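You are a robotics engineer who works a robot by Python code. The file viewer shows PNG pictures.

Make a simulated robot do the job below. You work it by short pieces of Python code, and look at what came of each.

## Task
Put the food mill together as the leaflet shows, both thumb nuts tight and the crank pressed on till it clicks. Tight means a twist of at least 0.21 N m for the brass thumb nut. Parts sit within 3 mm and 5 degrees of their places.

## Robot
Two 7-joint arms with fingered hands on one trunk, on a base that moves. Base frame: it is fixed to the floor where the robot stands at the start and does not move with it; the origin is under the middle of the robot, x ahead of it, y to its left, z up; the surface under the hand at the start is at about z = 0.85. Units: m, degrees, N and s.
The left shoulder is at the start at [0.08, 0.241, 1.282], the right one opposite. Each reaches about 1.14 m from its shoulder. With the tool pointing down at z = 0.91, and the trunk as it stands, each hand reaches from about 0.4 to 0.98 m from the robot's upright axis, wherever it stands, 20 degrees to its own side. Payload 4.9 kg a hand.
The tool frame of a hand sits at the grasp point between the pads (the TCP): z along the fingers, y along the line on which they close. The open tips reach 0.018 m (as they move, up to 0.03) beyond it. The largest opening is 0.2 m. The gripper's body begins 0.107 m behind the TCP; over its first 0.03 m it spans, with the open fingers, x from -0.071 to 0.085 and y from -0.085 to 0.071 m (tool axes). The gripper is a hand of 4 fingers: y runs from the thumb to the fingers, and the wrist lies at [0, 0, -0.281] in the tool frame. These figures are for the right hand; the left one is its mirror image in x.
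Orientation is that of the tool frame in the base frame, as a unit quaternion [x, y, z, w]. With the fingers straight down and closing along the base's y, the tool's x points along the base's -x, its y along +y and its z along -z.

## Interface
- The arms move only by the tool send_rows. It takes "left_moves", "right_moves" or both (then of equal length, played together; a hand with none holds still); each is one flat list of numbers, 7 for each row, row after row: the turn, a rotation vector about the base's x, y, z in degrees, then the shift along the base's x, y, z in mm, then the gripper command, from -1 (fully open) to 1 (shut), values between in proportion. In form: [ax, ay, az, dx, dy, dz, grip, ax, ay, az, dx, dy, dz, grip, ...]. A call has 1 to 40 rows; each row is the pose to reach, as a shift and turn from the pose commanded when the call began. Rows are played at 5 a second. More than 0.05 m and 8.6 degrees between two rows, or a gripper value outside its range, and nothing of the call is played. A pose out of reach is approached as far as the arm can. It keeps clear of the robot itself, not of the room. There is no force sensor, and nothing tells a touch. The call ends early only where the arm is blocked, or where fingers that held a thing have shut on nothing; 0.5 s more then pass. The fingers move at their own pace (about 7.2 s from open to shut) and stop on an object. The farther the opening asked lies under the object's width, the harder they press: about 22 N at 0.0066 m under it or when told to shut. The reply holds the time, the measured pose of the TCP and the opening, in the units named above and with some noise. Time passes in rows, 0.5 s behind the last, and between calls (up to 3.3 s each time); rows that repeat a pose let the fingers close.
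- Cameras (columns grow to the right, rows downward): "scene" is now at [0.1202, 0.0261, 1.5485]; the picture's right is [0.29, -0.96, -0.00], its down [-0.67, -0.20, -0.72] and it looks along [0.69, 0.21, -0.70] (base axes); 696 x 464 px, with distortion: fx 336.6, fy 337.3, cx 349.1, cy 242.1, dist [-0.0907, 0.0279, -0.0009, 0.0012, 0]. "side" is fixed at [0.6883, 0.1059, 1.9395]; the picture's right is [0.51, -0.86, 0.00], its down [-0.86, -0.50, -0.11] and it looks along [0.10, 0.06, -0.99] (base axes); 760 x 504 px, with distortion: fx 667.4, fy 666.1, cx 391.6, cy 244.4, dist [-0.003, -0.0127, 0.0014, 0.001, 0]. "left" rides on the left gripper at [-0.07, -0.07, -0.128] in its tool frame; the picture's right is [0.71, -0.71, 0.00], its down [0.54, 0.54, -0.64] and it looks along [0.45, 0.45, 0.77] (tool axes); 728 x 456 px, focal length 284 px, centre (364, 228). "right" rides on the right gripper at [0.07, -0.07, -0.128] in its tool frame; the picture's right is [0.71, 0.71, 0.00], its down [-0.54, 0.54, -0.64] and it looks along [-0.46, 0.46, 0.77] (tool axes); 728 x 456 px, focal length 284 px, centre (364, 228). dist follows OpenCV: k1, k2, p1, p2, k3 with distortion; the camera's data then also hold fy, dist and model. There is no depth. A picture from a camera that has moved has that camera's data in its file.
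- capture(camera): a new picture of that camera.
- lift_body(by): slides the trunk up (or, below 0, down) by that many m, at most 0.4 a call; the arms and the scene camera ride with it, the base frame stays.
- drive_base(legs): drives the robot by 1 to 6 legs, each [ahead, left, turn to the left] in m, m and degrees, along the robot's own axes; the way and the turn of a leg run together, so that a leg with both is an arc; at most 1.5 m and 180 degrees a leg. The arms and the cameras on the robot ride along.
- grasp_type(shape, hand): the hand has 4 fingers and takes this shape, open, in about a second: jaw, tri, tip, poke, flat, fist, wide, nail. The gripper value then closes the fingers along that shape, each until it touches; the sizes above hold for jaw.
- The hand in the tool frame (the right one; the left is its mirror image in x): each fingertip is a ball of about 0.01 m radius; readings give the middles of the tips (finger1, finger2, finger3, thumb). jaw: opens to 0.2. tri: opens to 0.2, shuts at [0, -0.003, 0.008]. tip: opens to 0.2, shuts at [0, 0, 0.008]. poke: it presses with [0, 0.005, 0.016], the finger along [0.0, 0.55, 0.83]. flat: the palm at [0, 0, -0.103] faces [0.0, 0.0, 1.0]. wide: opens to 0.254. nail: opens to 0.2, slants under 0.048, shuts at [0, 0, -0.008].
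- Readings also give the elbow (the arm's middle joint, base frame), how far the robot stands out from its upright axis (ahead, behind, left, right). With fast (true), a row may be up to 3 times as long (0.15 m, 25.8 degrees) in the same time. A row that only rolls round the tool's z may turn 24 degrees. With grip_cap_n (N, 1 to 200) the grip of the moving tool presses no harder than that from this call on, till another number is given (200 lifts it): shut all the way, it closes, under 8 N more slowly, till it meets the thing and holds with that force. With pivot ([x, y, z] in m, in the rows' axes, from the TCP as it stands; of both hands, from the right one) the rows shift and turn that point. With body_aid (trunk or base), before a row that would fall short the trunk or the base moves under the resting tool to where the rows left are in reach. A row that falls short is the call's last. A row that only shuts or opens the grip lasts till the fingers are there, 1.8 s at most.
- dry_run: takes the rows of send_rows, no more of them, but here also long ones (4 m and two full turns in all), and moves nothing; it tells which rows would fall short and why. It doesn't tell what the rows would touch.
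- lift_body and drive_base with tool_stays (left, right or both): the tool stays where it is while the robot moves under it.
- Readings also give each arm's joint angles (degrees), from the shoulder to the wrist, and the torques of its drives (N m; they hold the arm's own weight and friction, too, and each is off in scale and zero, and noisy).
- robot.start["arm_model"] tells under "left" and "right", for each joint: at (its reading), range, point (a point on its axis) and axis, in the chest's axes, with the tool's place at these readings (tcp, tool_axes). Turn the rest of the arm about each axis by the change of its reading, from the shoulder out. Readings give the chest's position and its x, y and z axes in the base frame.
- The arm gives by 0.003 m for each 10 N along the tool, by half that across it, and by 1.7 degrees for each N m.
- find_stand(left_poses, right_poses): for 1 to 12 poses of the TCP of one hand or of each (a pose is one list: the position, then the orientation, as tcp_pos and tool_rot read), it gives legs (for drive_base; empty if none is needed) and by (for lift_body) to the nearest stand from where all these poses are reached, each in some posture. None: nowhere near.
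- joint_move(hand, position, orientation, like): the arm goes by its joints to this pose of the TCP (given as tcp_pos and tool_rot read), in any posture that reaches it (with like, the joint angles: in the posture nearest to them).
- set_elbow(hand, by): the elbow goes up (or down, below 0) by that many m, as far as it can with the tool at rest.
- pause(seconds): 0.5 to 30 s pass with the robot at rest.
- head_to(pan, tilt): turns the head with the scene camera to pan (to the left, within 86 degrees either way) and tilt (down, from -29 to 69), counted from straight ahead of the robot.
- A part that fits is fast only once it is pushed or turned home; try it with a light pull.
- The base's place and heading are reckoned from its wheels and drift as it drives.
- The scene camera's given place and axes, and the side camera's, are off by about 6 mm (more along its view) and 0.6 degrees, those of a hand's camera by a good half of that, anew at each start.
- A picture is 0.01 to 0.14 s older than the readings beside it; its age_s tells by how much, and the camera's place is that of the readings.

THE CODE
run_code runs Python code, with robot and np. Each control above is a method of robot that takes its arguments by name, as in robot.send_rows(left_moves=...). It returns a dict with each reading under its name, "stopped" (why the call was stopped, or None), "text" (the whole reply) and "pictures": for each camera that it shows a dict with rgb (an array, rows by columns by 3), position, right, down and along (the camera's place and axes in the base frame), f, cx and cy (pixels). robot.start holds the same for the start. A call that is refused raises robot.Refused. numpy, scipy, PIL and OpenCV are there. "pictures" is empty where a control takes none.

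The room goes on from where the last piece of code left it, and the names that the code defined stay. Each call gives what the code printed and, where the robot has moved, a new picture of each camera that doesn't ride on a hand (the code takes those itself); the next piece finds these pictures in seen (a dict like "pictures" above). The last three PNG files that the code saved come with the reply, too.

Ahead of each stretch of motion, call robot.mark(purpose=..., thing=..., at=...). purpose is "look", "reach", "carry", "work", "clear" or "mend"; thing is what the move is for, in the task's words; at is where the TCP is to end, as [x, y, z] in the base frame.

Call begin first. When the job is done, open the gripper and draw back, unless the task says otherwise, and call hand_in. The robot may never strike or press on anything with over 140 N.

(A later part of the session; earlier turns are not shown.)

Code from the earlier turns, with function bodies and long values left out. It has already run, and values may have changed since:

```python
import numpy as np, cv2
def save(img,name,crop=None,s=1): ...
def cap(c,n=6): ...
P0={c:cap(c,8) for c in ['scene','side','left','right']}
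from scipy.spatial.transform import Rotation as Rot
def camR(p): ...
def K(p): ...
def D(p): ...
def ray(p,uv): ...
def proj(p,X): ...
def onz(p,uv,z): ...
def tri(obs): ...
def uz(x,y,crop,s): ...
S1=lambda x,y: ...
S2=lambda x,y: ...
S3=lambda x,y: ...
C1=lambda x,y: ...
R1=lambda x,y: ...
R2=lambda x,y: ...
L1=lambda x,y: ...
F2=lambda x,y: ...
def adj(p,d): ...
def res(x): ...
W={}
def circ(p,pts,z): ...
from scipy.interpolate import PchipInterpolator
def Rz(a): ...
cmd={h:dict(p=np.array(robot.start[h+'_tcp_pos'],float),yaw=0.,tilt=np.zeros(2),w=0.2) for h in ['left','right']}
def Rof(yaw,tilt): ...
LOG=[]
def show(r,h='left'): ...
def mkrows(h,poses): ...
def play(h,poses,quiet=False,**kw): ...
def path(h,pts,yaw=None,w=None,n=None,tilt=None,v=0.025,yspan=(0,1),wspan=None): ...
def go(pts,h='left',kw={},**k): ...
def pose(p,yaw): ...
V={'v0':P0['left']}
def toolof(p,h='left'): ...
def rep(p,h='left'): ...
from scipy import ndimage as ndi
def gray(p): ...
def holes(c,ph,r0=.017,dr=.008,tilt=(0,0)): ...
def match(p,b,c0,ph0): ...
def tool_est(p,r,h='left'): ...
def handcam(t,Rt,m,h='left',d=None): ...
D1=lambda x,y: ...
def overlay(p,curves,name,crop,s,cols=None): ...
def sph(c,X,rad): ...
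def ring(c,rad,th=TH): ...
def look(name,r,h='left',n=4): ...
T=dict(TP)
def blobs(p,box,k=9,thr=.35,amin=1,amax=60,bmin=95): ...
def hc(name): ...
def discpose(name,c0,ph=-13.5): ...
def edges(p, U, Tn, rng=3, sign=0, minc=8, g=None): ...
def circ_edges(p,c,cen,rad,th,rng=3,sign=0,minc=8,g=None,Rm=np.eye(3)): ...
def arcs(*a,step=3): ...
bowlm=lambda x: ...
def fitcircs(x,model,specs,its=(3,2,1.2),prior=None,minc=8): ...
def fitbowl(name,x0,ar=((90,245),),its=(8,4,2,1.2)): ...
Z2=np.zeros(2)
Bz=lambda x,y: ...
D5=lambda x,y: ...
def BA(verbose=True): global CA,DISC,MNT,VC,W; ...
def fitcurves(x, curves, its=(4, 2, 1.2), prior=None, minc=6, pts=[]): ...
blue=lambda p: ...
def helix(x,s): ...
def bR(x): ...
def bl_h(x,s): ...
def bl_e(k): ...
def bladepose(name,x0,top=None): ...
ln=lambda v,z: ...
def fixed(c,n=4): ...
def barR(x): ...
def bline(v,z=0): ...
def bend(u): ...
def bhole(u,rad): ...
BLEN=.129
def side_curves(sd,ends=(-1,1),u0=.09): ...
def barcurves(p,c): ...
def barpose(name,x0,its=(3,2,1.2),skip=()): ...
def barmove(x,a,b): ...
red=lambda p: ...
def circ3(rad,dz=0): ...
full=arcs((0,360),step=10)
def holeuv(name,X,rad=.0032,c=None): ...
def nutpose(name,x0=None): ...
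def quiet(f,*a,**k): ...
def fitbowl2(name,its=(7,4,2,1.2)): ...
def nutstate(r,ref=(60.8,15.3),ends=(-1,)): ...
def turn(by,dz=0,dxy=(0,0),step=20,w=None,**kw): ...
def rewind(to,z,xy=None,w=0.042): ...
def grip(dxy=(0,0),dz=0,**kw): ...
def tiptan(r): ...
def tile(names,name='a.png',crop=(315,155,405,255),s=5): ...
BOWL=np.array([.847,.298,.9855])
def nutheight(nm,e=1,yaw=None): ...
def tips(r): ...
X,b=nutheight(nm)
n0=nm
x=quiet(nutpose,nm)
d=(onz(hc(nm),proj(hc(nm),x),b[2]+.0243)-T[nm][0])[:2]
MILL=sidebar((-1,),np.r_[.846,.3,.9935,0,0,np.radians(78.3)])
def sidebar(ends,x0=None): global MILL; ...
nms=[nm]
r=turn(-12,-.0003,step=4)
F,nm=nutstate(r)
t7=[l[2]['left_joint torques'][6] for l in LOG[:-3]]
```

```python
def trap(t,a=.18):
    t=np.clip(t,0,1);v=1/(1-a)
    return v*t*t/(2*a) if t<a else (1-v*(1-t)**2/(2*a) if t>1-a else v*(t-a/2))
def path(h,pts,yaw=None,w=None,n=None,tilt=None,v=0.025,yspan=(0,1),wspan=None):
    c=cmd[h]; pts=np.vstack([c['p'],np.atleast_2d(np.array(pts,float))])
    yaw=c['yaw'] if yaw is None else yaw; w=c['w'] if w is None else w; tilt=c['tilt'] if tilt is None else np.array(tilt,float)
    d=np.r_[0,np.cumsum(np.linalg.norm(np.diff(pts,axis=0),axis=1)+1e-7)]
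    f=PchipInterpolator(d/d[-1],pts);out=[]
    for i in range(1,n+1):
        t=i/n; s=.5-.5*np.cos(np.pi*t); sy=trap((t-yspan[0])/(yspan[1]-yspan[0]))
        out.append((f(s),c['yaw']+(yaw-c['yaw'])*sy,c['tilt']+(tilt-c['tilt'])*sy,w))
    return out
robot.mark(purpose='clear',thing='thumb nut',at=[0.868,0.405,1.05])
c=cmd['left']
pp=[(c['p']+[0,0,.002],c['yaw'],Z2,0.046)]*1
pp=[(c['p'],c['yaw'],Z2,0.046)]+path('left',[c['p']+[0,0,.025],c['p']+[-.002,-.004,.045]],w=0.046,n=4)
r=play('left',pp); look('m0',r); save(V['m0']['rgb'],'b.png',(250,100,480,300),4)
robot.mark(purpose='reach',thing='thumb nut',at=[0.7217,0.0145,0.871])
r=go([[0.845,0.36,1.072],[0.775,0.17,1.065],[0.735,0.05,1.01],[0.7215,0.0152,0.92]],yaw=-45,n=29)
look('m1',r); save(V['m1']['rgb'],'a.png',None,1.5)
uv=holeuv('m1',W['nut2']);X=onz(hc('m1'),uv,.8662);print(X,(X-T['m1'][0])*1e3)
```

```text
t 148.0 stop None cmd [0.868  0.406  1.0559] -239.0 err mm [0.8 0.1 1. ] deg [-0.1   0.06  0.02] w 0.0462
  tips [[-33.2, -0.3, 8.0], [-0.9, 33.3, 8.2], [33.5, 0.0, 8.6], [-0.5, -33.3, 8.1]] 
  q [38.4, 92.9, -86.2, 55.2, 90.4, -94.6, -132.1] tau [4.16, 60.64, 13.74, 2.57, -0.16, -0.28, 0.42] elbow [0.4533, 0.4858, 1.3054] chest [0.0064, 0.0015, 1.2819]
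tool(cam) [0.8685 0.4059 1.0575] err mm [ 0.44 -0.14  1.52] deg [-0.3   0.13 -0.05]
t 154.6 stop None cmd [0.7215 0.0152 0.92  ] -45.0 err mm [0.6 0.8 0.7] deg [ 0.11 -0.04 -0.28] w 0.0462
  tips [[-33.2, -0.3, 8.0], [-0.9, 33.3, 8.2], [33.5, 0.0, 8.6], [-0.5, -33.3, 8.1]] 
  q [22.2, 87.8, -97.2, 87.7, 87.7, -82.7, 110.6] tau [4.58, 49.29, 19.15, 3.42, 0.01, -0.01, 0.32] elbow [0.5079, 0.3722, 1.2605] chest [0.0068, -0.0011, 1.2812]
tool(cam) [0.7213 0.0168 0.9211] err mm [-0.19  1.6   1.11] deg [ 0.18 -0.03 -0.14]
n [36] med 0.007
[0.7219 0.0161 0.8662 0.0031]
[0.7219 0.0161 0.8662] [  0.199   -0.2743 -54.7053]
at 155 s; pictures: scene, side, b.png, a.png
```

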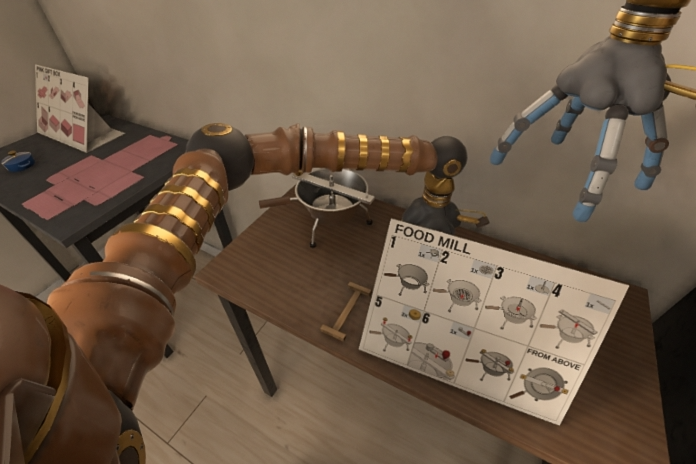

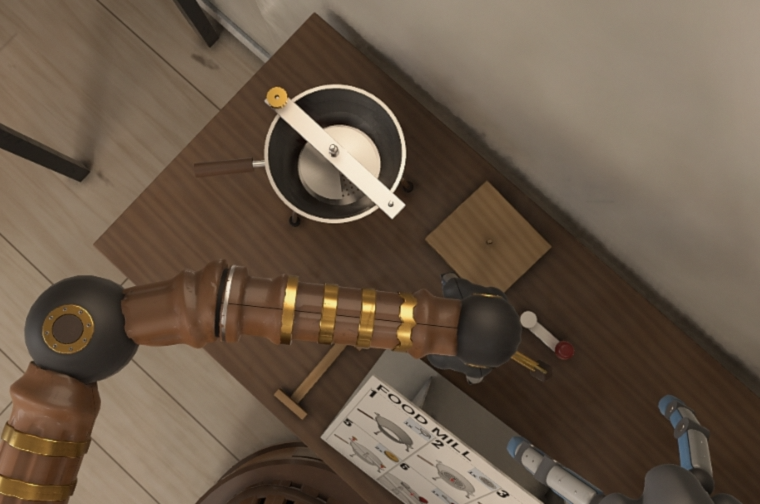

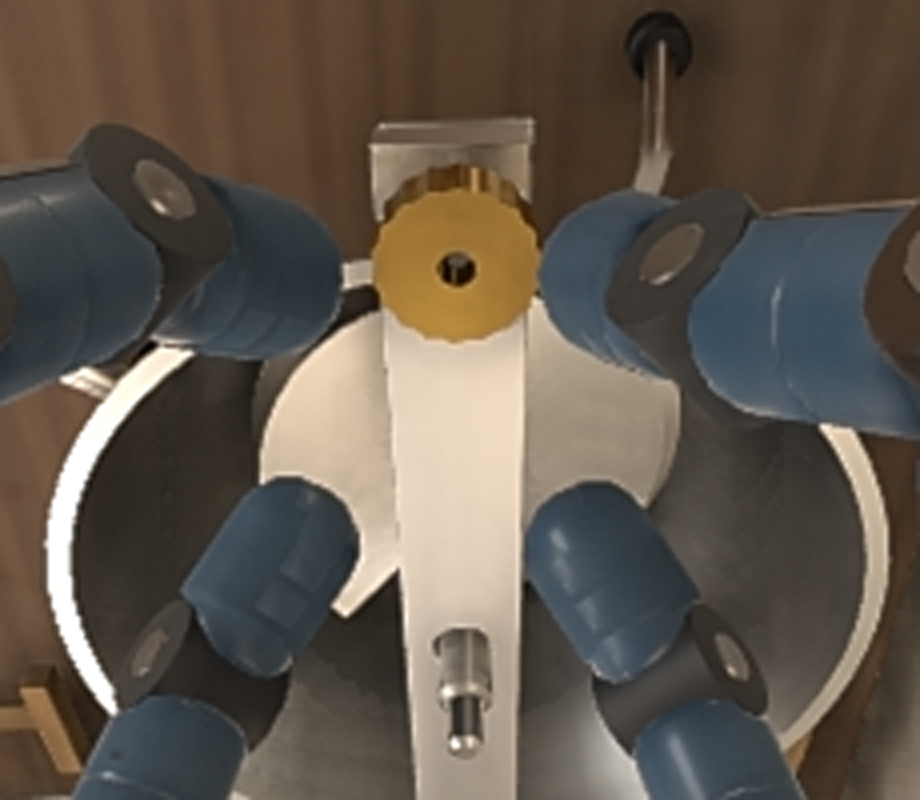

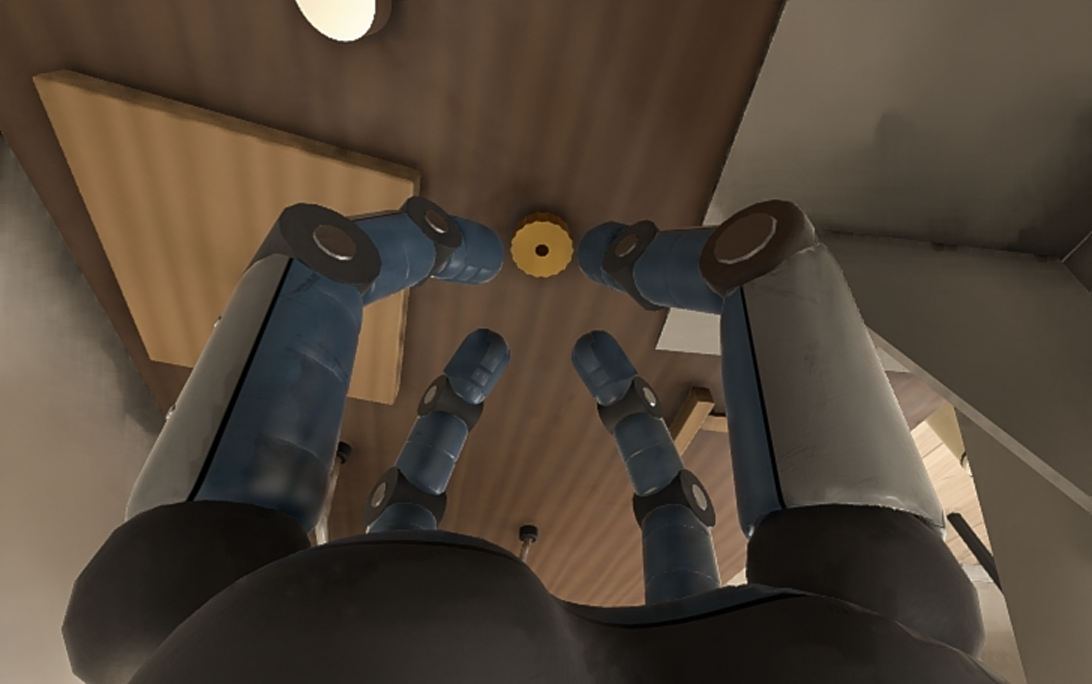

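```python
sd=fixed('side')
def sidebowl(sd): return quiet(fitcircs,BOWL.copy(),lambda x:[(x,.1035),(x,.098)],[(sd,sd,i,arcs((90,246),(270,426)),sg) for i,sg in [(0,1),(1,-1)]],its=(4,2,1),prior=lambda x:np.array([(x[2]-.9855)*1e5]))[0]
BOWL=sidebowl(sd);s0=dict(VC['side']);s0['rgb']=P0['side']['rgb'];print(BOWL,'start',sidebowl(s0))
ml=sidebar((-1,));UB=np.array([np.cos(ml[5]),np.sin(ml[5])]);SR=BOWL[:2]-.112*UB;print(np.degrees(ml[5]),SR)
pp=path('left',[[0.7216,0.0151,0.893],[0.7217,0.015,0.8707]],w=0.042,n=5)
pp+=[(pp[-1][0],-45,Z2,0.0)]*2
r=play('left',pp)
look('m2',r); xn=nutpose('m2'); save(V['m2']['rgb'],'b.png',(290,140,430,260),4)
if 0.02<r['left_width']<0.03:
    robot.mark(purpose='carry',thing='thumb nut',at=[*map(float,SR),1.018])
    r=go([[0.727,0.022,0.94],[0.75,0.06,1.03],[0.80,0.15,1.068],[SR[0]-.0006,SR[1],1.055]],yaw=30,n=17,yspan=(.2,1))
    look('m3',r); xn=nutpose('m3'); save(V['m3']['rgb'],'a.png',(290,110,430,250),7)
```

```text
[0.8468 0.3001 0.9855] start [0.8496 0.2995 0.9855]
77.59306848518827 [0.8227 0.1907]
t 157.7 stop None cmd [0.7217 0.015  0.8707] -45.0 err mm [-1.1  0.5 -1. ] deg [ 0.11 -0.04 -0.28] w 0.0253
  tips [[-17.8, 0.7, 7.2], [0.9, 19.8, 7.9], [22.1, 0.7, 7.1], [-0.5, -20.4, 7.5]] 
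  q [21.5, 84.4, -99.7, 85.9, 84.7, -80.0, 110.2] tau [4.56, 51.85, 18.71, 3.68, 0.08, -0.11, 0.27] elbow [0.51, 0.3654, 1.2306] chest [0.0068, -0.0011, 1.2816]
tool(cam) [0.722  0.0144 0.8704] err mm [ 0.3  -0.59 -0.28] deg [ 0.18 -0.01 -0.21]
n [36, 19] med 0.077
nut top [0.7202 0.0168 0.8669] rel [-1.1  1.9 -3.2] tool [2.1 0.6 3.2] uv [362.1446 212.4924]
t 161.6 stop None cmd [0.8221 0.1907 1.055 ] 30.0 err mm [ 1.9 -1.6  0.4] deg [-0.17  0.19 -0.2 ] w 0.0253
  tips [[-19.4, -0.3, 7.2], [0.1, 19.9, 7.2], [20.9, 1.1, 7.0], [-0.5, -20.4, 7.5]] 
  q [31.2, 96.6, -91.4, 73.2, 96.7, -90.3, 161.8] tau [4.95, 55.64, 17.32, 2.37, -0.12, -0.05, 0.34] elbow [0.4815, 0.4369, 1.3304] chest [0.0068, -0.0, 1.2818]
tool(cam) [0.8229 0.191  1.0549] err mm [ 0.79  0.25 -0.14] deg [-0.08  0.12 -0.15]
n [36, 18] med 0.069
nut top [0.8221 0.1898 1.0523] rel [-1.4 -0.3 -2.8] tool [1.3 0.5 2.8] uv [361.3095 212.0216]
at 162 s; pictures: scene, side, b.png, a.png
```

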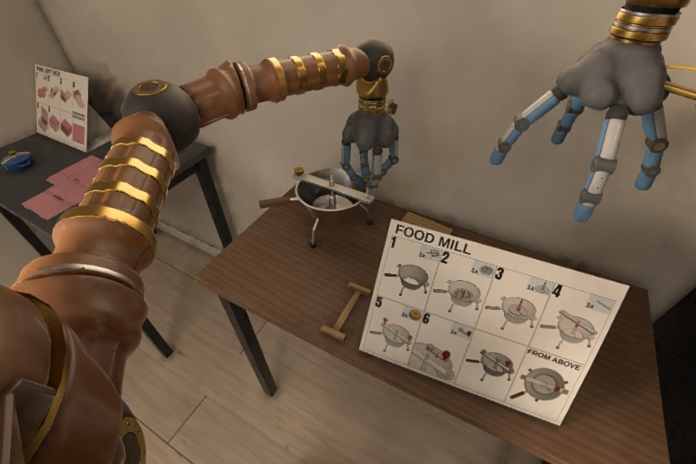

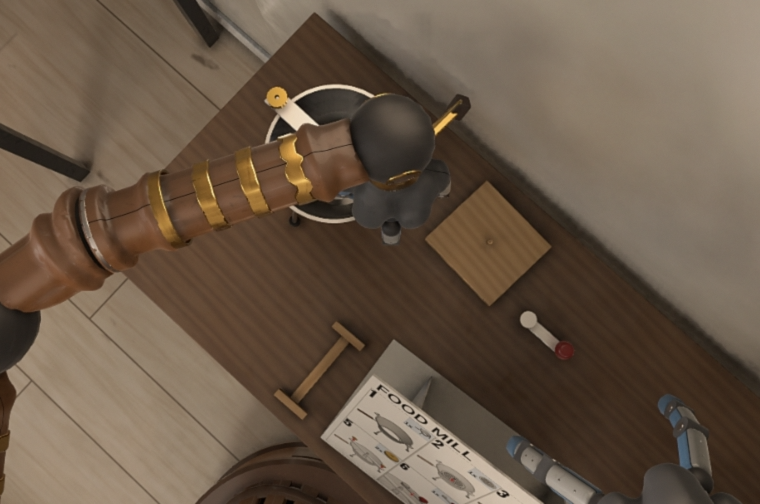

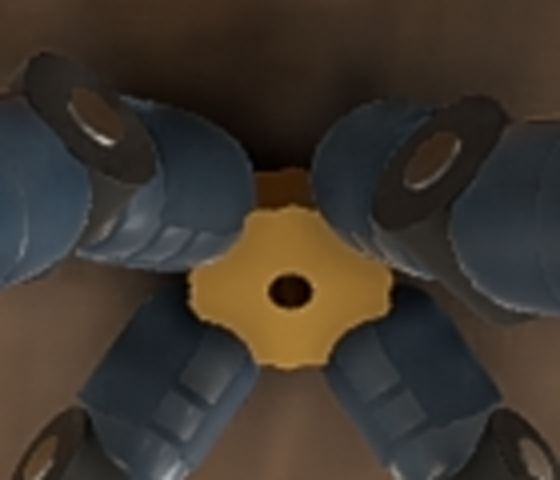

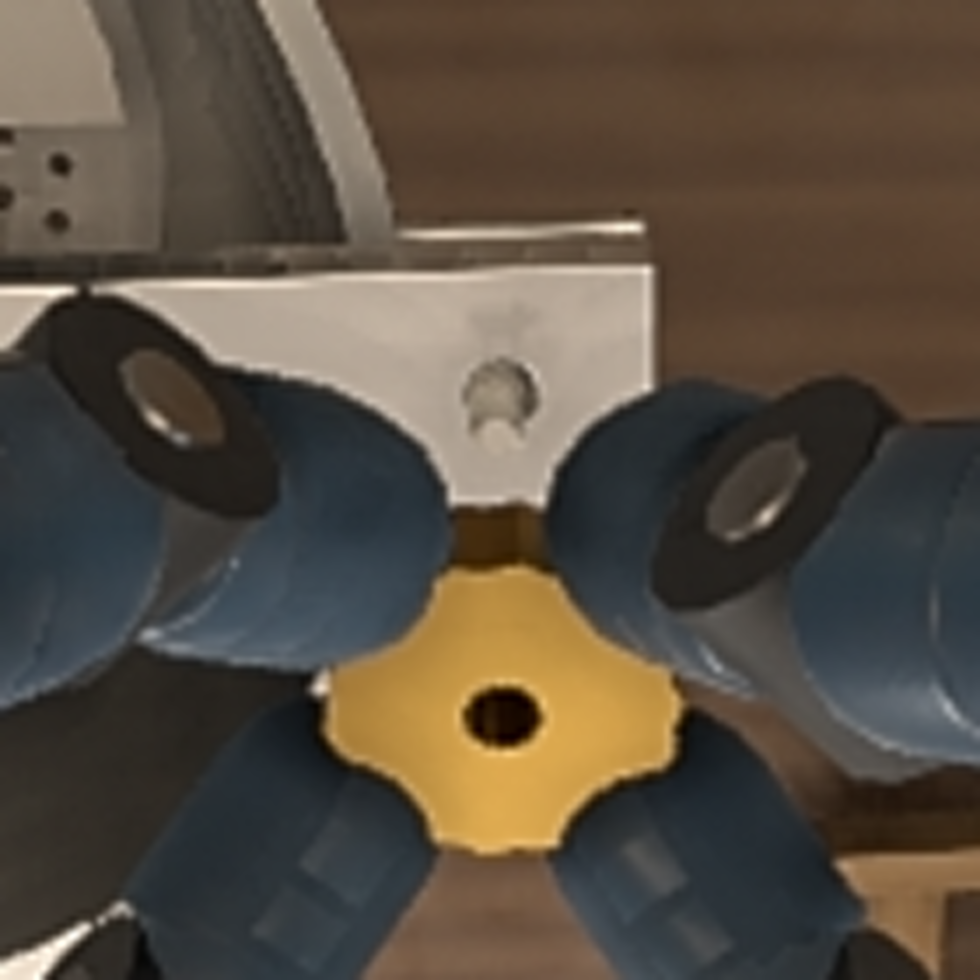

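```python
def nut5(name):
    p=V[name];c=hc(name);x0=quiet(nutpose,name);g=red(p)-blue(p);az=np.arctan2(*(c['position']-x0)[1::-1])
    cr=lambda rad,dz:(lambda x,s: Rot.from_rotvec([x[3],x[4],0]).apply(ring([0,0,dz],rad,s))+x[:3])
    vis=np.concatenate([az+np.radians(np.arange(a,b,2.)) for a,b in [(-16,17),(76,102),(164,197),(258,284)]])
    x=fitcurves(np.r_[x0,0,0],[(p,c,cr(.0031,0),full,-1,red(p)),(p,c,cr(.0147,0),vis,1,g),(p,c,cr(.0147,-.0102),az+np.radians(np.arange(-12,13,2.)),-1,gray(p))],its=(2,1.5))
    foot=Rot.from_rotvec([x[3],x[4],0]).apply([0,0,-.015])+x[:3]
    print(name,'top rel',np.round((x[:3]-T[name][0])*1e3,1),'tilt',np.degrees(x[3:]),'foot rel',np.round((foot-T[name][0])*1e3,1));return x,foot
nut5('n3');x,foot=nut5('m3')
b=fitbowl2('m3');st=onz(hc('m3'),uz(500,438,(290,110),7),b[2]+.0196);print(b,st,b[:2]-.112*UB,'stud - tcp',(st-T['m3'][0])*1e3)
```

```text
n [36, 60, 13] med 0.135
n3 top rel [-0.1 -0.4 -2.2] tilt [-0.1529  0.1692] foot rel [ -0.2  -0.4 -17.2]
n [36, 60, 13] med 0.132
m3 top rel [-2.  -0.1 -3.6] tilt [0.4989 0.7327] foot rel [ -2.2   0.  -18.6]
[0.8465 0.3004 0.9852] [0.8217 0.1904 1.0048] [0.8225 0.191 ] stud - tcp [ -1.7488   0.36   -50.3253]
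at 162 s; pictures: none, as the robot has not moved
```

```python
SRc=cmd['left']['p'][:2]+np.array([.0004,.0006])
MILL=np.r_[BOWL[:2],.9935,0,0,ml[5]]
def sidebar(ends,x0=None):
    # mill's turn from the far nut as seen by the side camera
    sd=fixed('side',2);g=red(sd)-blue(sd);u=proj(sd,np.r_[BOWL[:2]+.112*UB,1.009]).astype(int);w=np.clip(g[u[1]-28:u[1]+29,u[0]-28:u[0]+29]-70,0,25)
    y,x=ndi.center_of_mass(w);X=onz(sd,(u[0]-28+x,u[1]-28+y),1.009)[:2]
    return np.r_[X,0,0,0,np.arctan2(*(X-SR)[::-1])]
REF=(56.3,17.6)
r=go([[*SRc,1.032],[*SRc,1.0148]],n=7,kw=dict(quiet=True));F,nm=nutstate(r,REF);tips(r);nut5(nm)
tile(['m3',nm])
```

```text
s38 cmdz 1014.8 yaw 30 F 3.8 tau7 0.36 err [0.8 0.4 1.3] rot [-0.14  0.03 -0.15] uv [361.25 212.19] w 25.5 q7 162 tcp-rim [ -23.  -109.6   31.3]
    mill [871.5 409. ] 77.38 tipz 7.2 tiptan 0.2 tau [5.6, 53.51, 16.38, 3.07, -0.21, -0.28]
    tips [[-19.4, -0.3, 7.2], [0.1, 19.9, 7.2], [20.9, 1.1, 7.0], [-0.5, -20.4, 7.5]]
n [36, 60, 0] med 0.127
s38 top rel [-1.2 -0.3 -2.4] tilt [-0.284  -0.2715] foot rel [ -1.1  -0.4 -17.4]
at 163 s; pictures: scene, side, a.png
```

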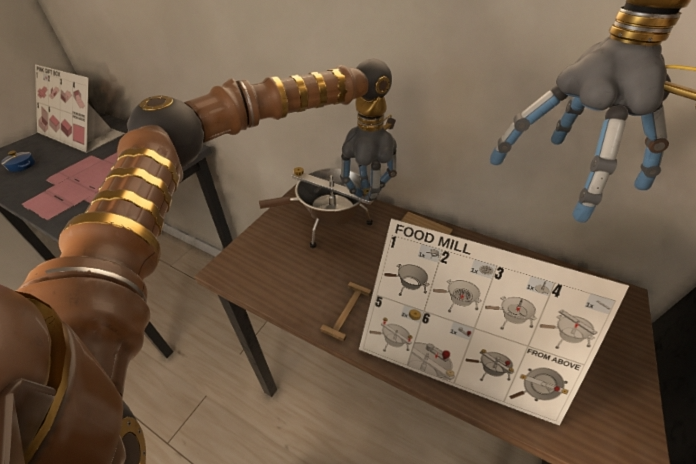

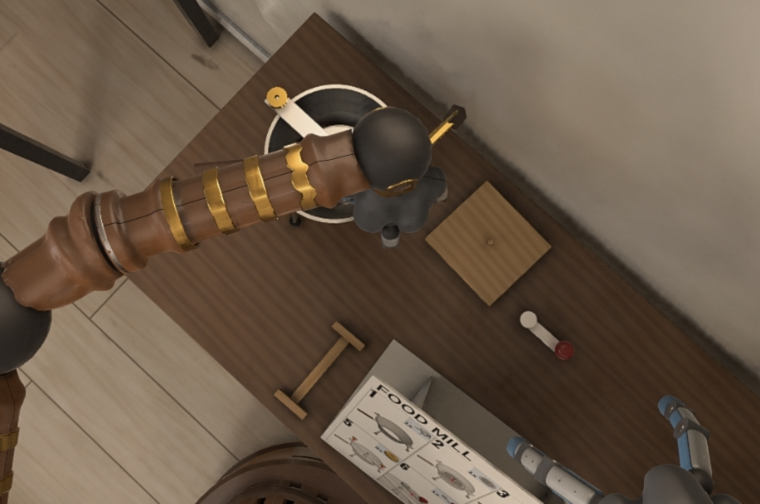

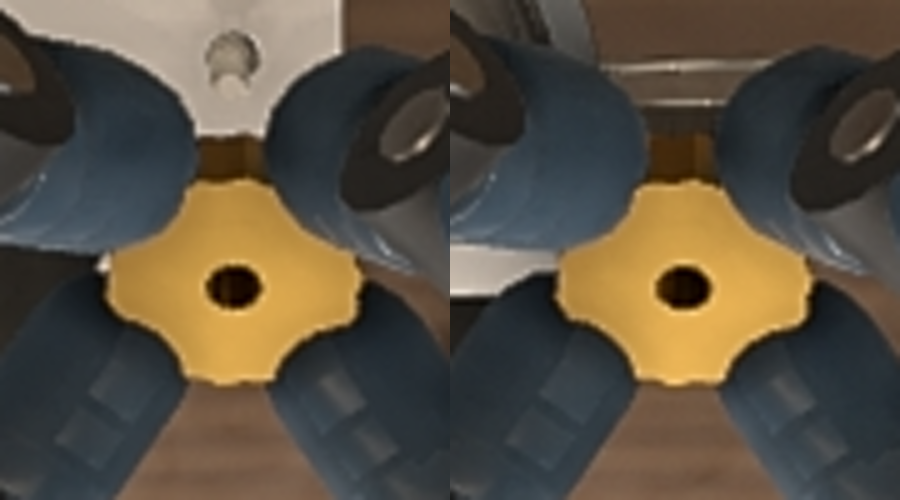

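```python
robot.mark(purpose='work',thing='thumb nut',at=[*map(float,SR),1.013])
c=cmd['left'];off=np.array([-.0011,-.0002,0]);n=17;s_=np.cumsum(np.r_[.5,np.ones(n-1),.5])/n
pp=[(c['p']+off-Rz(-326*s).apply(off)*(1-.5*s)+[0,0,-.0011*s],c['yaw']-326*s,Z2,0.) for s in s_]
ax=(c['p']+off)[:2]
r=play('left',pp,quiet=True);F,nm=nutstate(r,REF);tips(r);n_a=nm
r=rewind(32,1.0160,xy=ax);F,nm=nutstate(r,REF);X,b=nutheight(nm,-1,77.6)
tile([n_a,nm])
```

```text
s39 cmdz 1013.7 yaw -296 F 7.1 tau7 0.23 err [0.2 1.2 1. ] rot [ 0.12  0.17 -0.48] uv [361.28 212.06] w 25.4 q7 -164 tcp-rim [ -24.  -108.6   30. ]
    mill [871.6 409. ] 77.37 tipz 7.2 tiptan -0.2 tau [6.1, 50.83, 15.56, 3.12, -0.26, -0.39]
    tips [[-19.4, -0.3, 7.2], [0.1, 19.9, 7.2], [20.4, -0.7, 6.8], [-0.5, -20.4, 7.5]]
s40 cmdz 1016.0 yaw 32 F 0.7 tau7 0.55 err [ 0.5  1.1 -0.6] rot [0.18 0.29 0.22] uv [361.96 210.34] w 41.1 q7 164 tcp-rim [ -24.1 -108.9   30.6]
    mill [871.6 409. ] 77.38 tipz 8.1 tiptan 0.4 tau [5.11, 54.66, 18.47, 2.0, -0.03, 0.02]
nut top over rim 27.99 (size fit 27.50), below tcp 2.62, tcp-stud [0.1 0.9] miss [-0.1 -0.5]
at 172 s; pictures: scene, side, a.png
```

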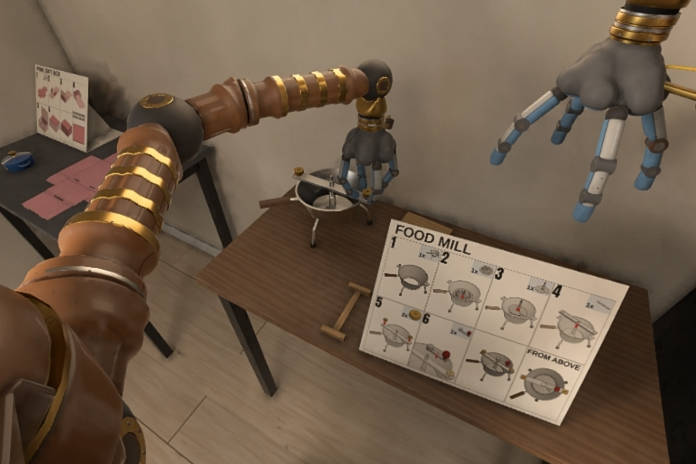

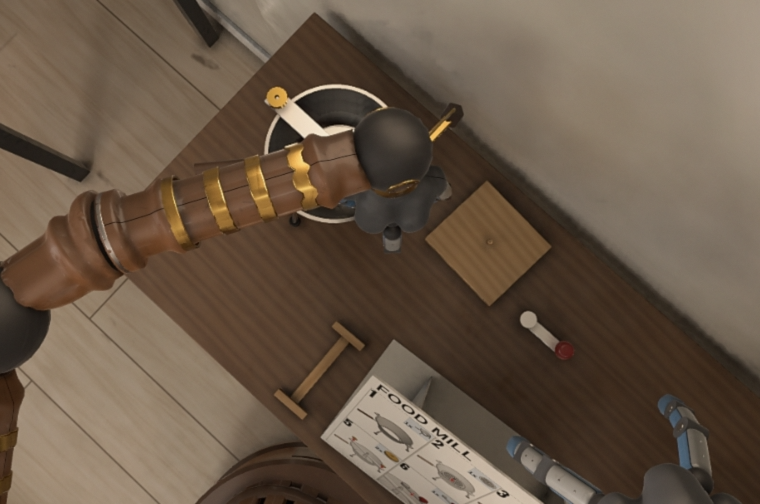

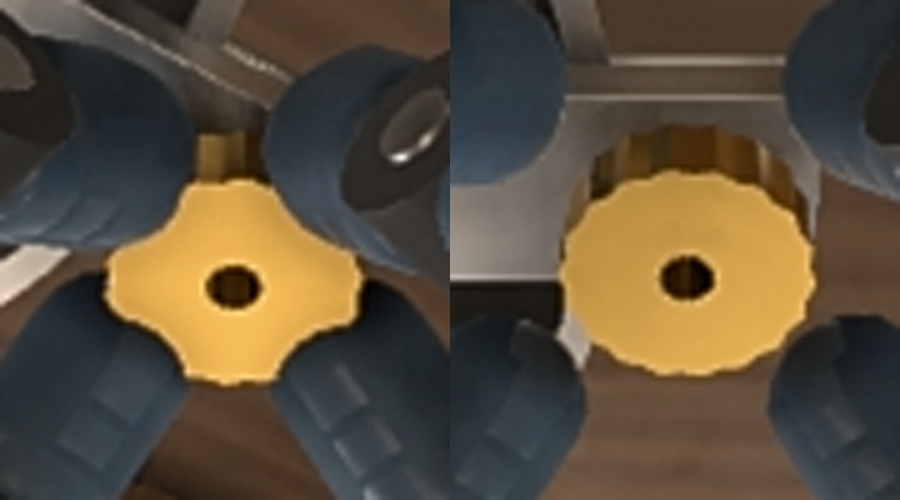

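```python
def stroke(by,dxy,dz0,dz):
    c=cmd['left'];p1=c['p']+np.r_[dxy,dz0];n=int(np.ceil(abs(by)/21));s_=np.cumsum(np.r_[.5,np.ones(n-1),.5])/n
    r=play('left',[(p1,c['yaw'],Z2,0.)]*2,quiet=True)
    return play('left',[(p1+[0,0,dz*s-.0006*min(1,4*s)],c['yaw']+by*s,Z2,0.) for s in s_],quiet=True)
nms=[nm]
r=stroke(-328,(0,-.0009),.0003,-.0009);F,nm=nutstate(r,REF);tips(r)
r=rewind(32,1.0158);F,nm=nutstate(r,REF);X,b=nutheight(nm,-1,77.6);nms.append(nm)
d=(X-T[nm][0])[:2]
if np.linalg.norm(d)<.002:
    r=stroke(-328,d*.6,0,-.0009);F,nm=nutstate(r,REF);tips(r)
    r=rewind(32,1.0150);F,nm=nutstate(r,REF);X,b=nutheight(nm,-1,77.6);nms.append(nm)
tile(nms)
```

```text
s41 cmdz 1014.8 yaw -296 F -3.8 tau7 0.22 err [ 0.  -0.6  0.4] rot [-0.06  0.33 -0.29] uv [358.51 211.79] w 24.8 q7 -164 tcp-rim [ -23.5 -109.8   30.7]
    mill [871.3 407.9] 77.37 tipz 6.9 tiptan 0.0 tau [5.49, 57.68, 20.13, 3.06, -0.28, -0.37]
    tips [[-21.0, -0.2, 6.7], [0.1, 20.9, 7.3], [20.4, 0.7, 7.0], [-0.6, -20.2, 6.6]]
s42 cmdz 1015.8 yaw 32 F 0.4 tau7 0.36 err [ 1.1 -0.9  1.1] rot [-0.12  0.4   0.38] uv [362.08 208.85] w 42.3 q7 165 tcp-rim [ -23.8 -108.8   31.9]
    mill [872.  406.6] 77.13 tipz 8.3 tiptan -0.1 tau [4.99, 55.03, 18.45, 3.1, -0.02, -0.13]
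nut top over rim 27.64 (size fit 26.83), below tcp 4.27, tcp-stud [0.3 1. ] miss [-0.1 -0.4]
s43 cmdz 1014.3 yaw -296 F 0.4 tau7 0.38 err [-0.  -0.4  0.3] rot [-0.09  0.24  0.15] uv [361.11 209.11] w 25.3 q7 -163 tcp-rim [ -24.7 -109.1   29.7]
    mill [872.  406.6] 77.14 tipz 7.1 tiptan -0.4 tau [6.09, 56.25, 17.25, 3.21, -0.38, -0.29]
    tips [[-19.6, 0.1, 6.7], [0.2, 20.4, 6.7], [20.5, -1.4, 8.1], [0.2, -20.1, 6.9]]
s44 cmdz 1015.0 yaw 32 F 1.9 tau7 0.32 err [0.3 0.  0.5] rot [-0.09  0.    0.11] uv [361.11 207.66] w 42.0 q7 165 tcp-rim [ -25.  -109.3   30.8]
    mill [872.  406.6] 77.14 tipz 7.8 tiptan -0.0 tau [5.77, 54.87, 17.03, 2.71, -0.06, -0.27]
nut top over rim 26.68 (size fit 25.85), below tcp 4.07, tcp-stud [-0.8  0.7] miss [-0.2 -0.7]
at 194 s; pictures: scene, side, a.png
```

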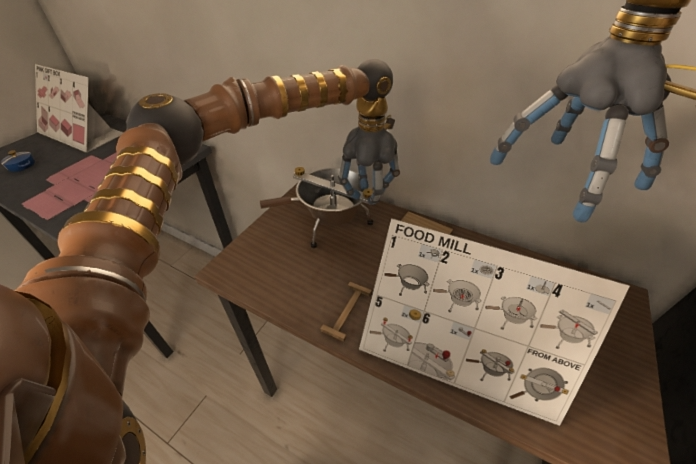

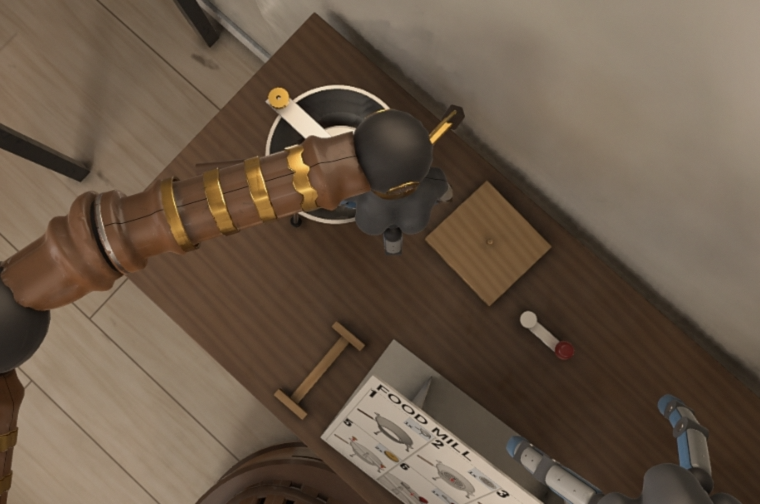

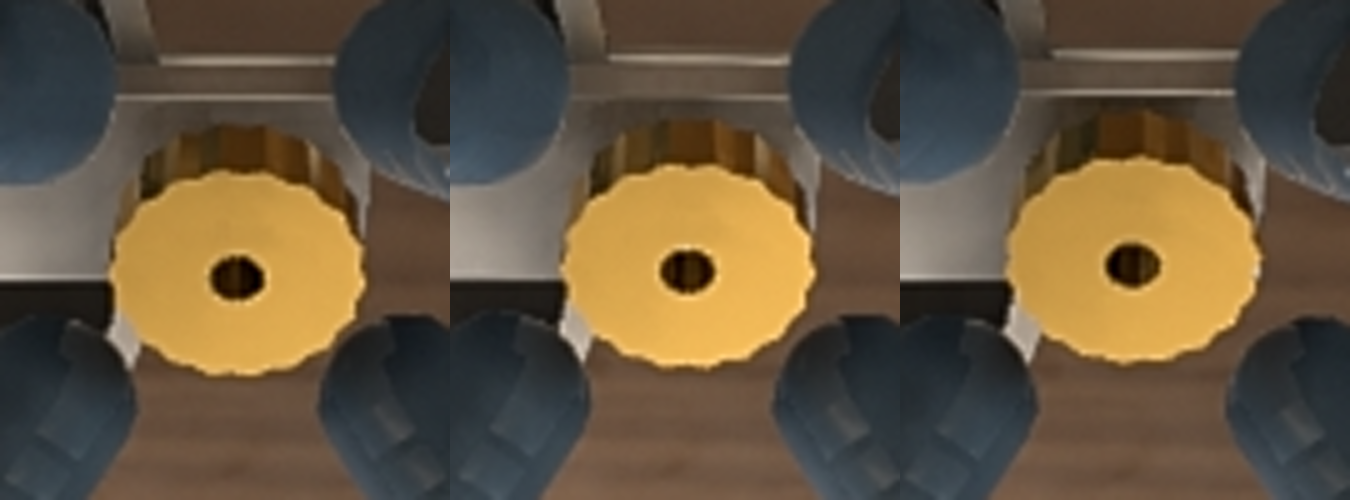

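```python
BOWL=np.array([.8471,.2982,.9855])
r=stroke(-328,(.0001,0),-.0007,-.0009);F,nm=nutstate(r,REF);tips(r);n_a=nm
r=rewind(32,1.0135);F,nm=nutstate(r,REF);X,b=nutheight(nm,-1,77.3)
tile([n_a,nm])
```

```text
s45 cmdz 1012.8 yaw -296 F 0.5 tau7 0.21 err [ 0.8 -0.4  0.2] rot [-0.15  0.07 -0.27] uv [361.32 210.96] w 23.3 q7 -164 tcp-rim [ -24.2 -108.7   28. ]
    mill [872.  406.4] 77.12 tipz 7.1 tiptan -0.1 tau [5.75, 55.54, 17.81, 2.53, -0.27, -0.35]
    tips [[-19.2, 0.4, 7.4], [-0.2, 19.4, 6.8], [20.9, -0.2, 7.2], [0.2, -19.7, 6.9]]
s46 cmdz 1013.5 yaw 32 F 0.2 tau7 0.24 err [ 1.4 -0.7  0.7] rot [0.09 0.12 0.09] uv [361.6  209.89] w 41.9 q7 165 tcp-rim [ -24.3 -109.1   28.5]
    mill [872.  406.4] 77.12 tipz 7.8 tiptan -0.4 tau [5.48, 55.29, 18.33, 2.7, 0.09, -0.15]
nut top over rim 24.90 (size fit 24.37), below tcp 3.63, tcp-stud [0.5 0.7] miss [-0.1 -0.5]
at 204 s; pictures: scene, side, a.png
```

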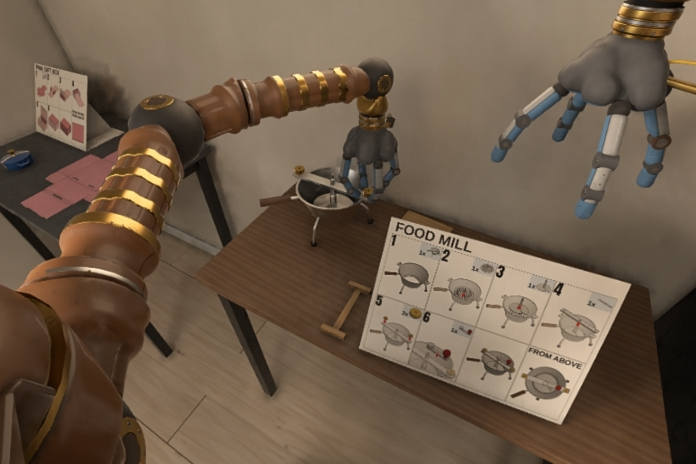

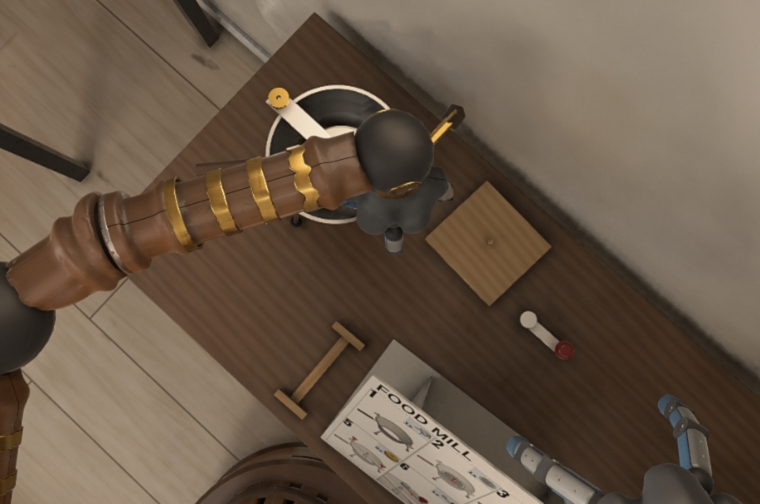

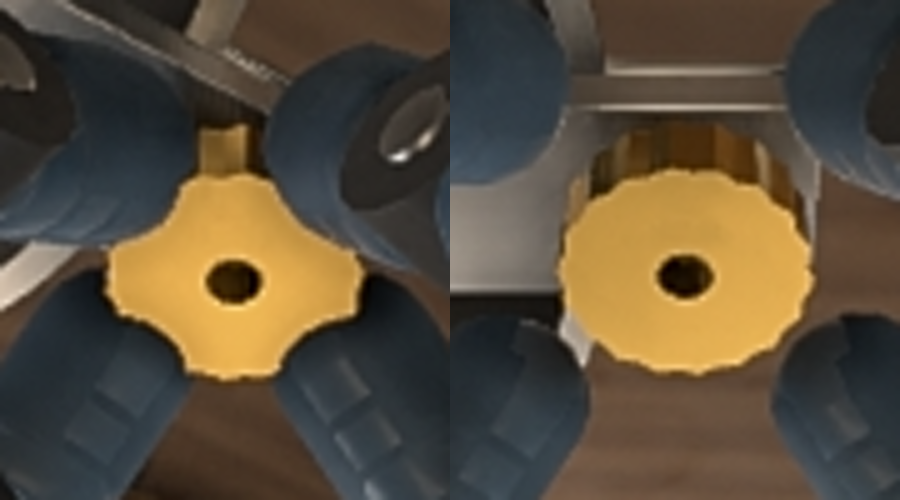

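```python
def zlag(nm): 
    c=cmd['left'];return (Rot.from_matrix(T[nm][1])*Rof(c['yaw'],c['tilt']).inv()).as_rotvec(degrees=True)[2]
r=grip((-.0002,-.0002),.0007);F,nm=nutstate(r,REF);nms=[nm]
for by in [60,55,50,40,25,22,22,22,22]:
    r=turn(-by,-by/360e3+np.clip((F-2)*.0002,-.001,.0004),step=15);F,nm=nutstate(r,REF);nms.append(nm)
    if r['left_joint torques'][6]<.13 or tiptan(r)<-1.3 or zlag(nm)>.5: break
tips(r);tile(nms[-3:])
```

```text
s47 cmdz 1014.2 yaw 32 F -0.8 tau7 0.41 err [ 1.4 -0.6 -0.2] rot [-0.01  0.15 -0.06] uv [360.99 210.05] w 23.3 q7 164 tcp-rim [ -24.4 -109.6   28.6]
    mill [872.  406.6] 77.14 tipz 7.8 tiptan -0.9 tau [6.4, 56.53, 18.15, 2.21, -0.09, -0.7]
s48 cmdz 1013.5 yaw -28 F 2.3 tau7 0.34 err [ 0.4 -0.7 -0.5] rot [-0.1  -0.13 -0.24] uv [360.71 209.98] w 23.4 q7 104
    mill [872.  406.4] 77.12 tipz 7.7 tiptan -0.4 tau [6.06, 54.61, 16.92, 2.44, -0.26, -0.83]
s49 cmdz 1013.4 yaw -83 F -0.4 tau7 0.28 err [-0.1 -0.6  0.1] rot [ 0.11  0.19 -0.38] uv [360.46 209.89] w 23.4 q7 49
    mill [872.1 406.2] 77.09 tipz 7.7 tiptan 0.1 tau [6.64, 57.17, 17.15, 1.62, -0.32, -0.86]
s50 cmdz 1012.8 yaw -133 F -1.1 tau7 0.36 err [ 0.3 -0.3  0.5] rot [-0.   -0.14 -0.32] uv [360.21 209.79] w 23.8 q7 -0 tcp-rim [ -25.5 -109.4   27.4]
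    mill [872.1 406.4] 77.10 tipz 7.7 tiptan 0.1 tau [6.61, 57.65, 17.44, 2.44, -0.52, -0.52]
s51 cmdz 1012.0 yaw -173 F 0.3 tau7 0.21 err [ 0.1 -0.5  0.3] rot [0.11 0.18 0.08] uv [360.57 210.15] w 23.9 q7 -40 tcp-rim [ -25.3 -109.6   27. ]
    mill [872.5 407. ] 77.02 tipz 7.4 tiptan -1.2 tau [5.29, 55.54, 17.98, 2.42, -0.59, -0.16]
s52 cmdz 1011.6 yaw -198 F -0.2 tau7 0.19 err [ 0.2 -0.3  0.7] rot [0.21 0.16 0.25] uv [360.52 210.49] w 23.6 q7 -65 tcp-rim [ -25.9 -109.3   26.7]
    mill [872.6 407.1] 77.00 tipz 7.4 tiptan -2.4 tau [6.2, 55.75, 18.34, 2.5, -0.6, -0.43]
    tips [[-18.2, 2.7, 7.1], [3.7, 20.2, 6.7], [20.1, -3.2, 7.0], [0.2, -20.6, 8.9]]
at 212 s; pictures: scene, side, a.png
```

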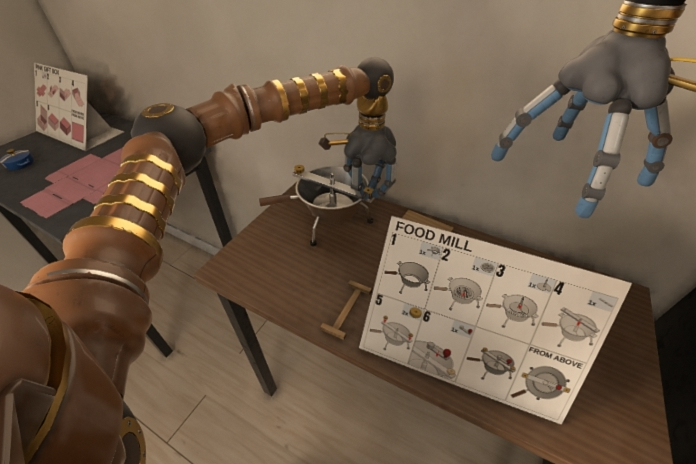

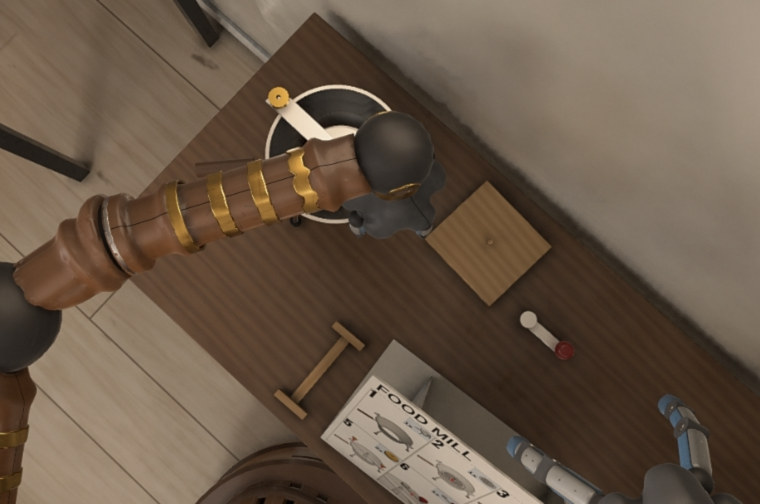

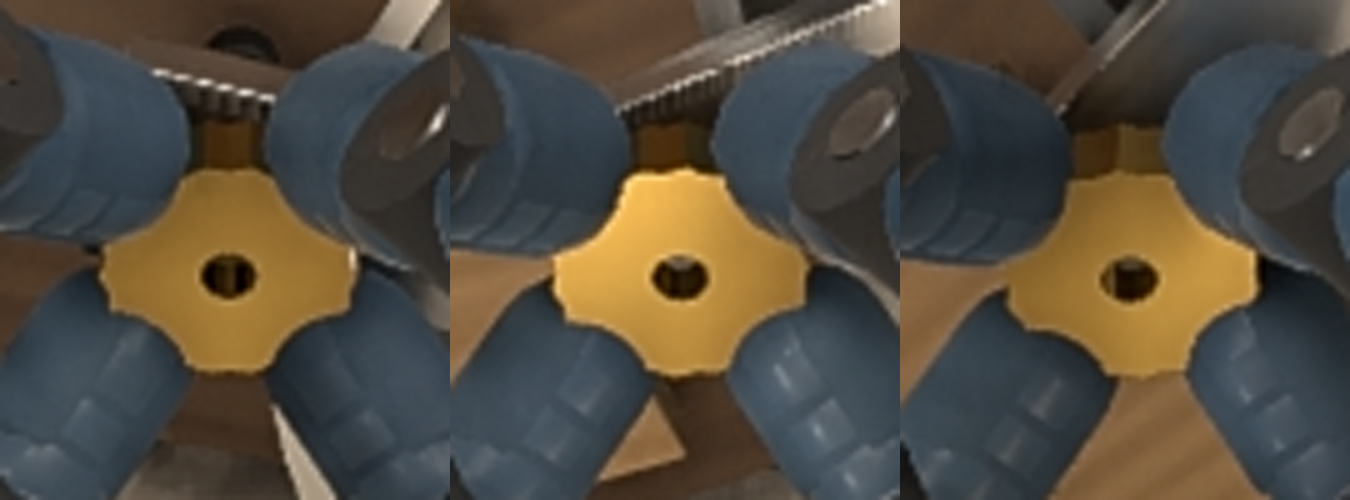

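```python
nms=[nm]
for by in [16,10]:
    r=turn(-by,np.clip((F-3)*.0002,-.0008,.0002),step=5);F,nm=nutstate(r,REF);nms.append(nm);tips(r)
    if r['left_joint torques'][6]<-.1: break
tile(nms[-3:])
```

```text
s53 cmdz 1011.0 yaw -214 F 2.8 tau7 0.12 err [-0.2 -0.5  1.5] rot [ 0.15 -0.15  0.84] uv [359.89 210.61] w 24.1 q7 -80 tcp-rim [ -25.8 -109.1   26.6]
    mill [873.1 407.1] 76.88 tipz 7.5 tiptan -1.6 tau [5.12, 54.03, 16.88, 1.84, -0.85, 0.19]
    tips [[-20.1, 1.1, 6.8], [3.2, 19.2, 7.2], [20.7, -2.1, 7.2], [0.2, -20.6, 8.9]]
s54 cmdz 1011.0 yaw -224 F 5.8 tau7 -0.31 err [ 0.  -0.2  1.7] rot [-0.17  0.    0.84] uv [359.83 210.55] w 24.1 q7 -90 tcp-rim [ -25.7 -109.    26.7]
    mill [873.2 407. ] 76.85 tipz 7.7 tiptan -0.3 tau [5.4, 51.4, 16.42, 2.25, -0.46, -0.28]
    tips [[-19.9, -0.1, 7.2], [0.8, 19.8, 7.6], [20.2, -0.8, 6.9], [0.2, -20.6, 8.9]]
at 215 s; pictures: scene, side, a.png
```

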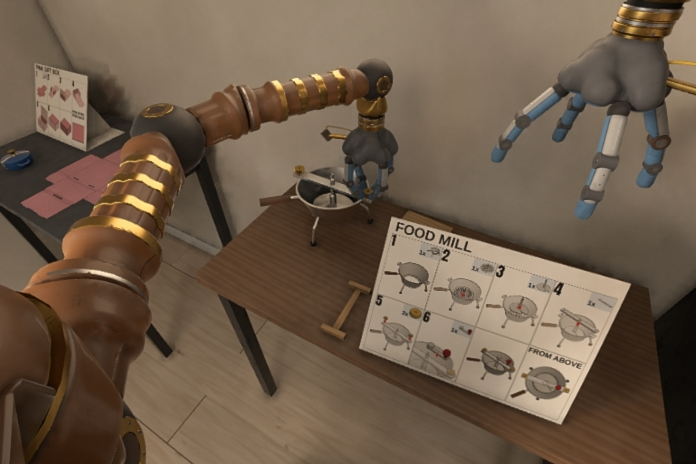

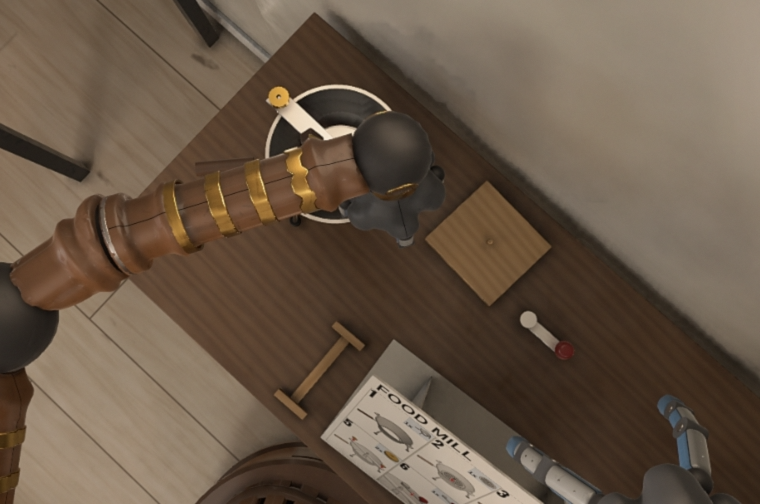

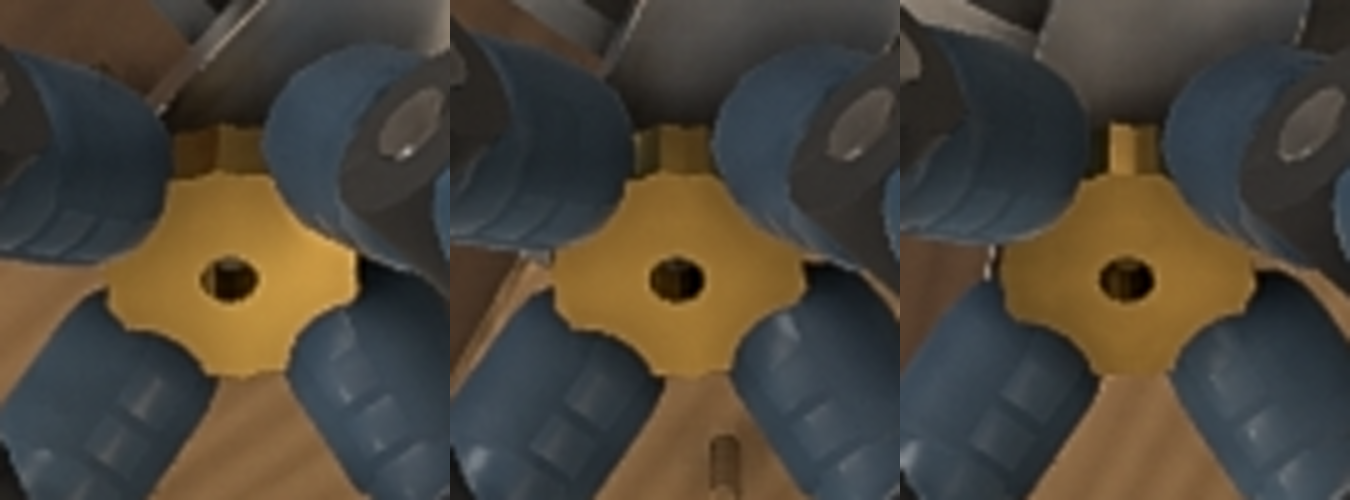

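```python
robot.mark(purpose='clear',thing='thumb nut',at=[0.821,0.185,1.05])
c=cmd['left']
pp=[(c['p'],c['yaw'],Z2,0.046)]+path('left',[c['p']+[0,0,.025],c['p']+[-.001,-.004,.042]],w=0.046,n=4)
r=play('left',pp); look('k0',r); X,b=nutheight('k0',-1,77.0); save(V['k0']['rgb'],'b.png',(250,0,480,230),3)
robot.mark(purpose='reach',thing='crank',at=[0.788,-0.081,0.873])
r=go([[0.815,0.14,1.058],[0.80,0.02,1.02],[0.79,-0.06,0.965],[0.788,-0.0805,0.922]],yaw=-236.5,n=14)
look('k1',r); save(V['k1']['rgb'],'a.png',(270,120,460,320),6)
```

```text
t 217.1 stop None cmd [0.8201 0.1855 1.053 ] -224.0 err mm [ 0.1 -0.6  0.4] deg [0.   0.   0.06] w 0.0464
  tips [[-32.5, 0.1, 8.1], [0.4, 32.4, 8.2], [33.1, -0.6, 7.9], [0.4, -33.1, 8.5]] 
  q [31.0, 94.0, -87.2, 73.7, 92.9, -93.6, -91.1] tau [4.5, 54.46, 18.1, 2.36, 0.01, -0.2, 0.34] elbow [0.4804, 0.4369, 1.3065] chest [0.0062, -0.0005, 1.2751]
tool(cam) [0.8209 0.1857 1.055 ] err mm [0.78 0.24 2.04] deg [-0.05 -0.02  0.01]
nut top over rim 87.08 (size fit 134.58), below tcp -18.52, tcp-stud [-18.9  -8.1] miss [17.8  3.7]
t 220.2 stop None cmd [ 0.788  -0.0805  0.922 ] -236.5 err mm [ 0.1 -0.4 -0.8] deg [-0.25  0.26  0.19] w 0.0464
  tips [[-32.5, 0.1, 8.1], [0.4, 32.4, 8.2], [33.1, -0.6, 7.9], [0.4, -33.1, 8.5]] 
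  q [6.1, 85.5, -92.7, 63.5, 87.3, -85.4, -88.7] tau [4.18, 57.97, 16.46, 3.69, -0.07, -0.15, 0.41] elbow [0.5299, 0.248, 1.2391] chest [0.0082, -0.0028, 1.278]
tool(cam) [ 0.7879 -0.0805  0.9216] err mm [-0.07 -0.01 -0.37] deg [-0.24  0.34  0.19]
at 220 s; pictures: scene, side, b.png, a.png
```

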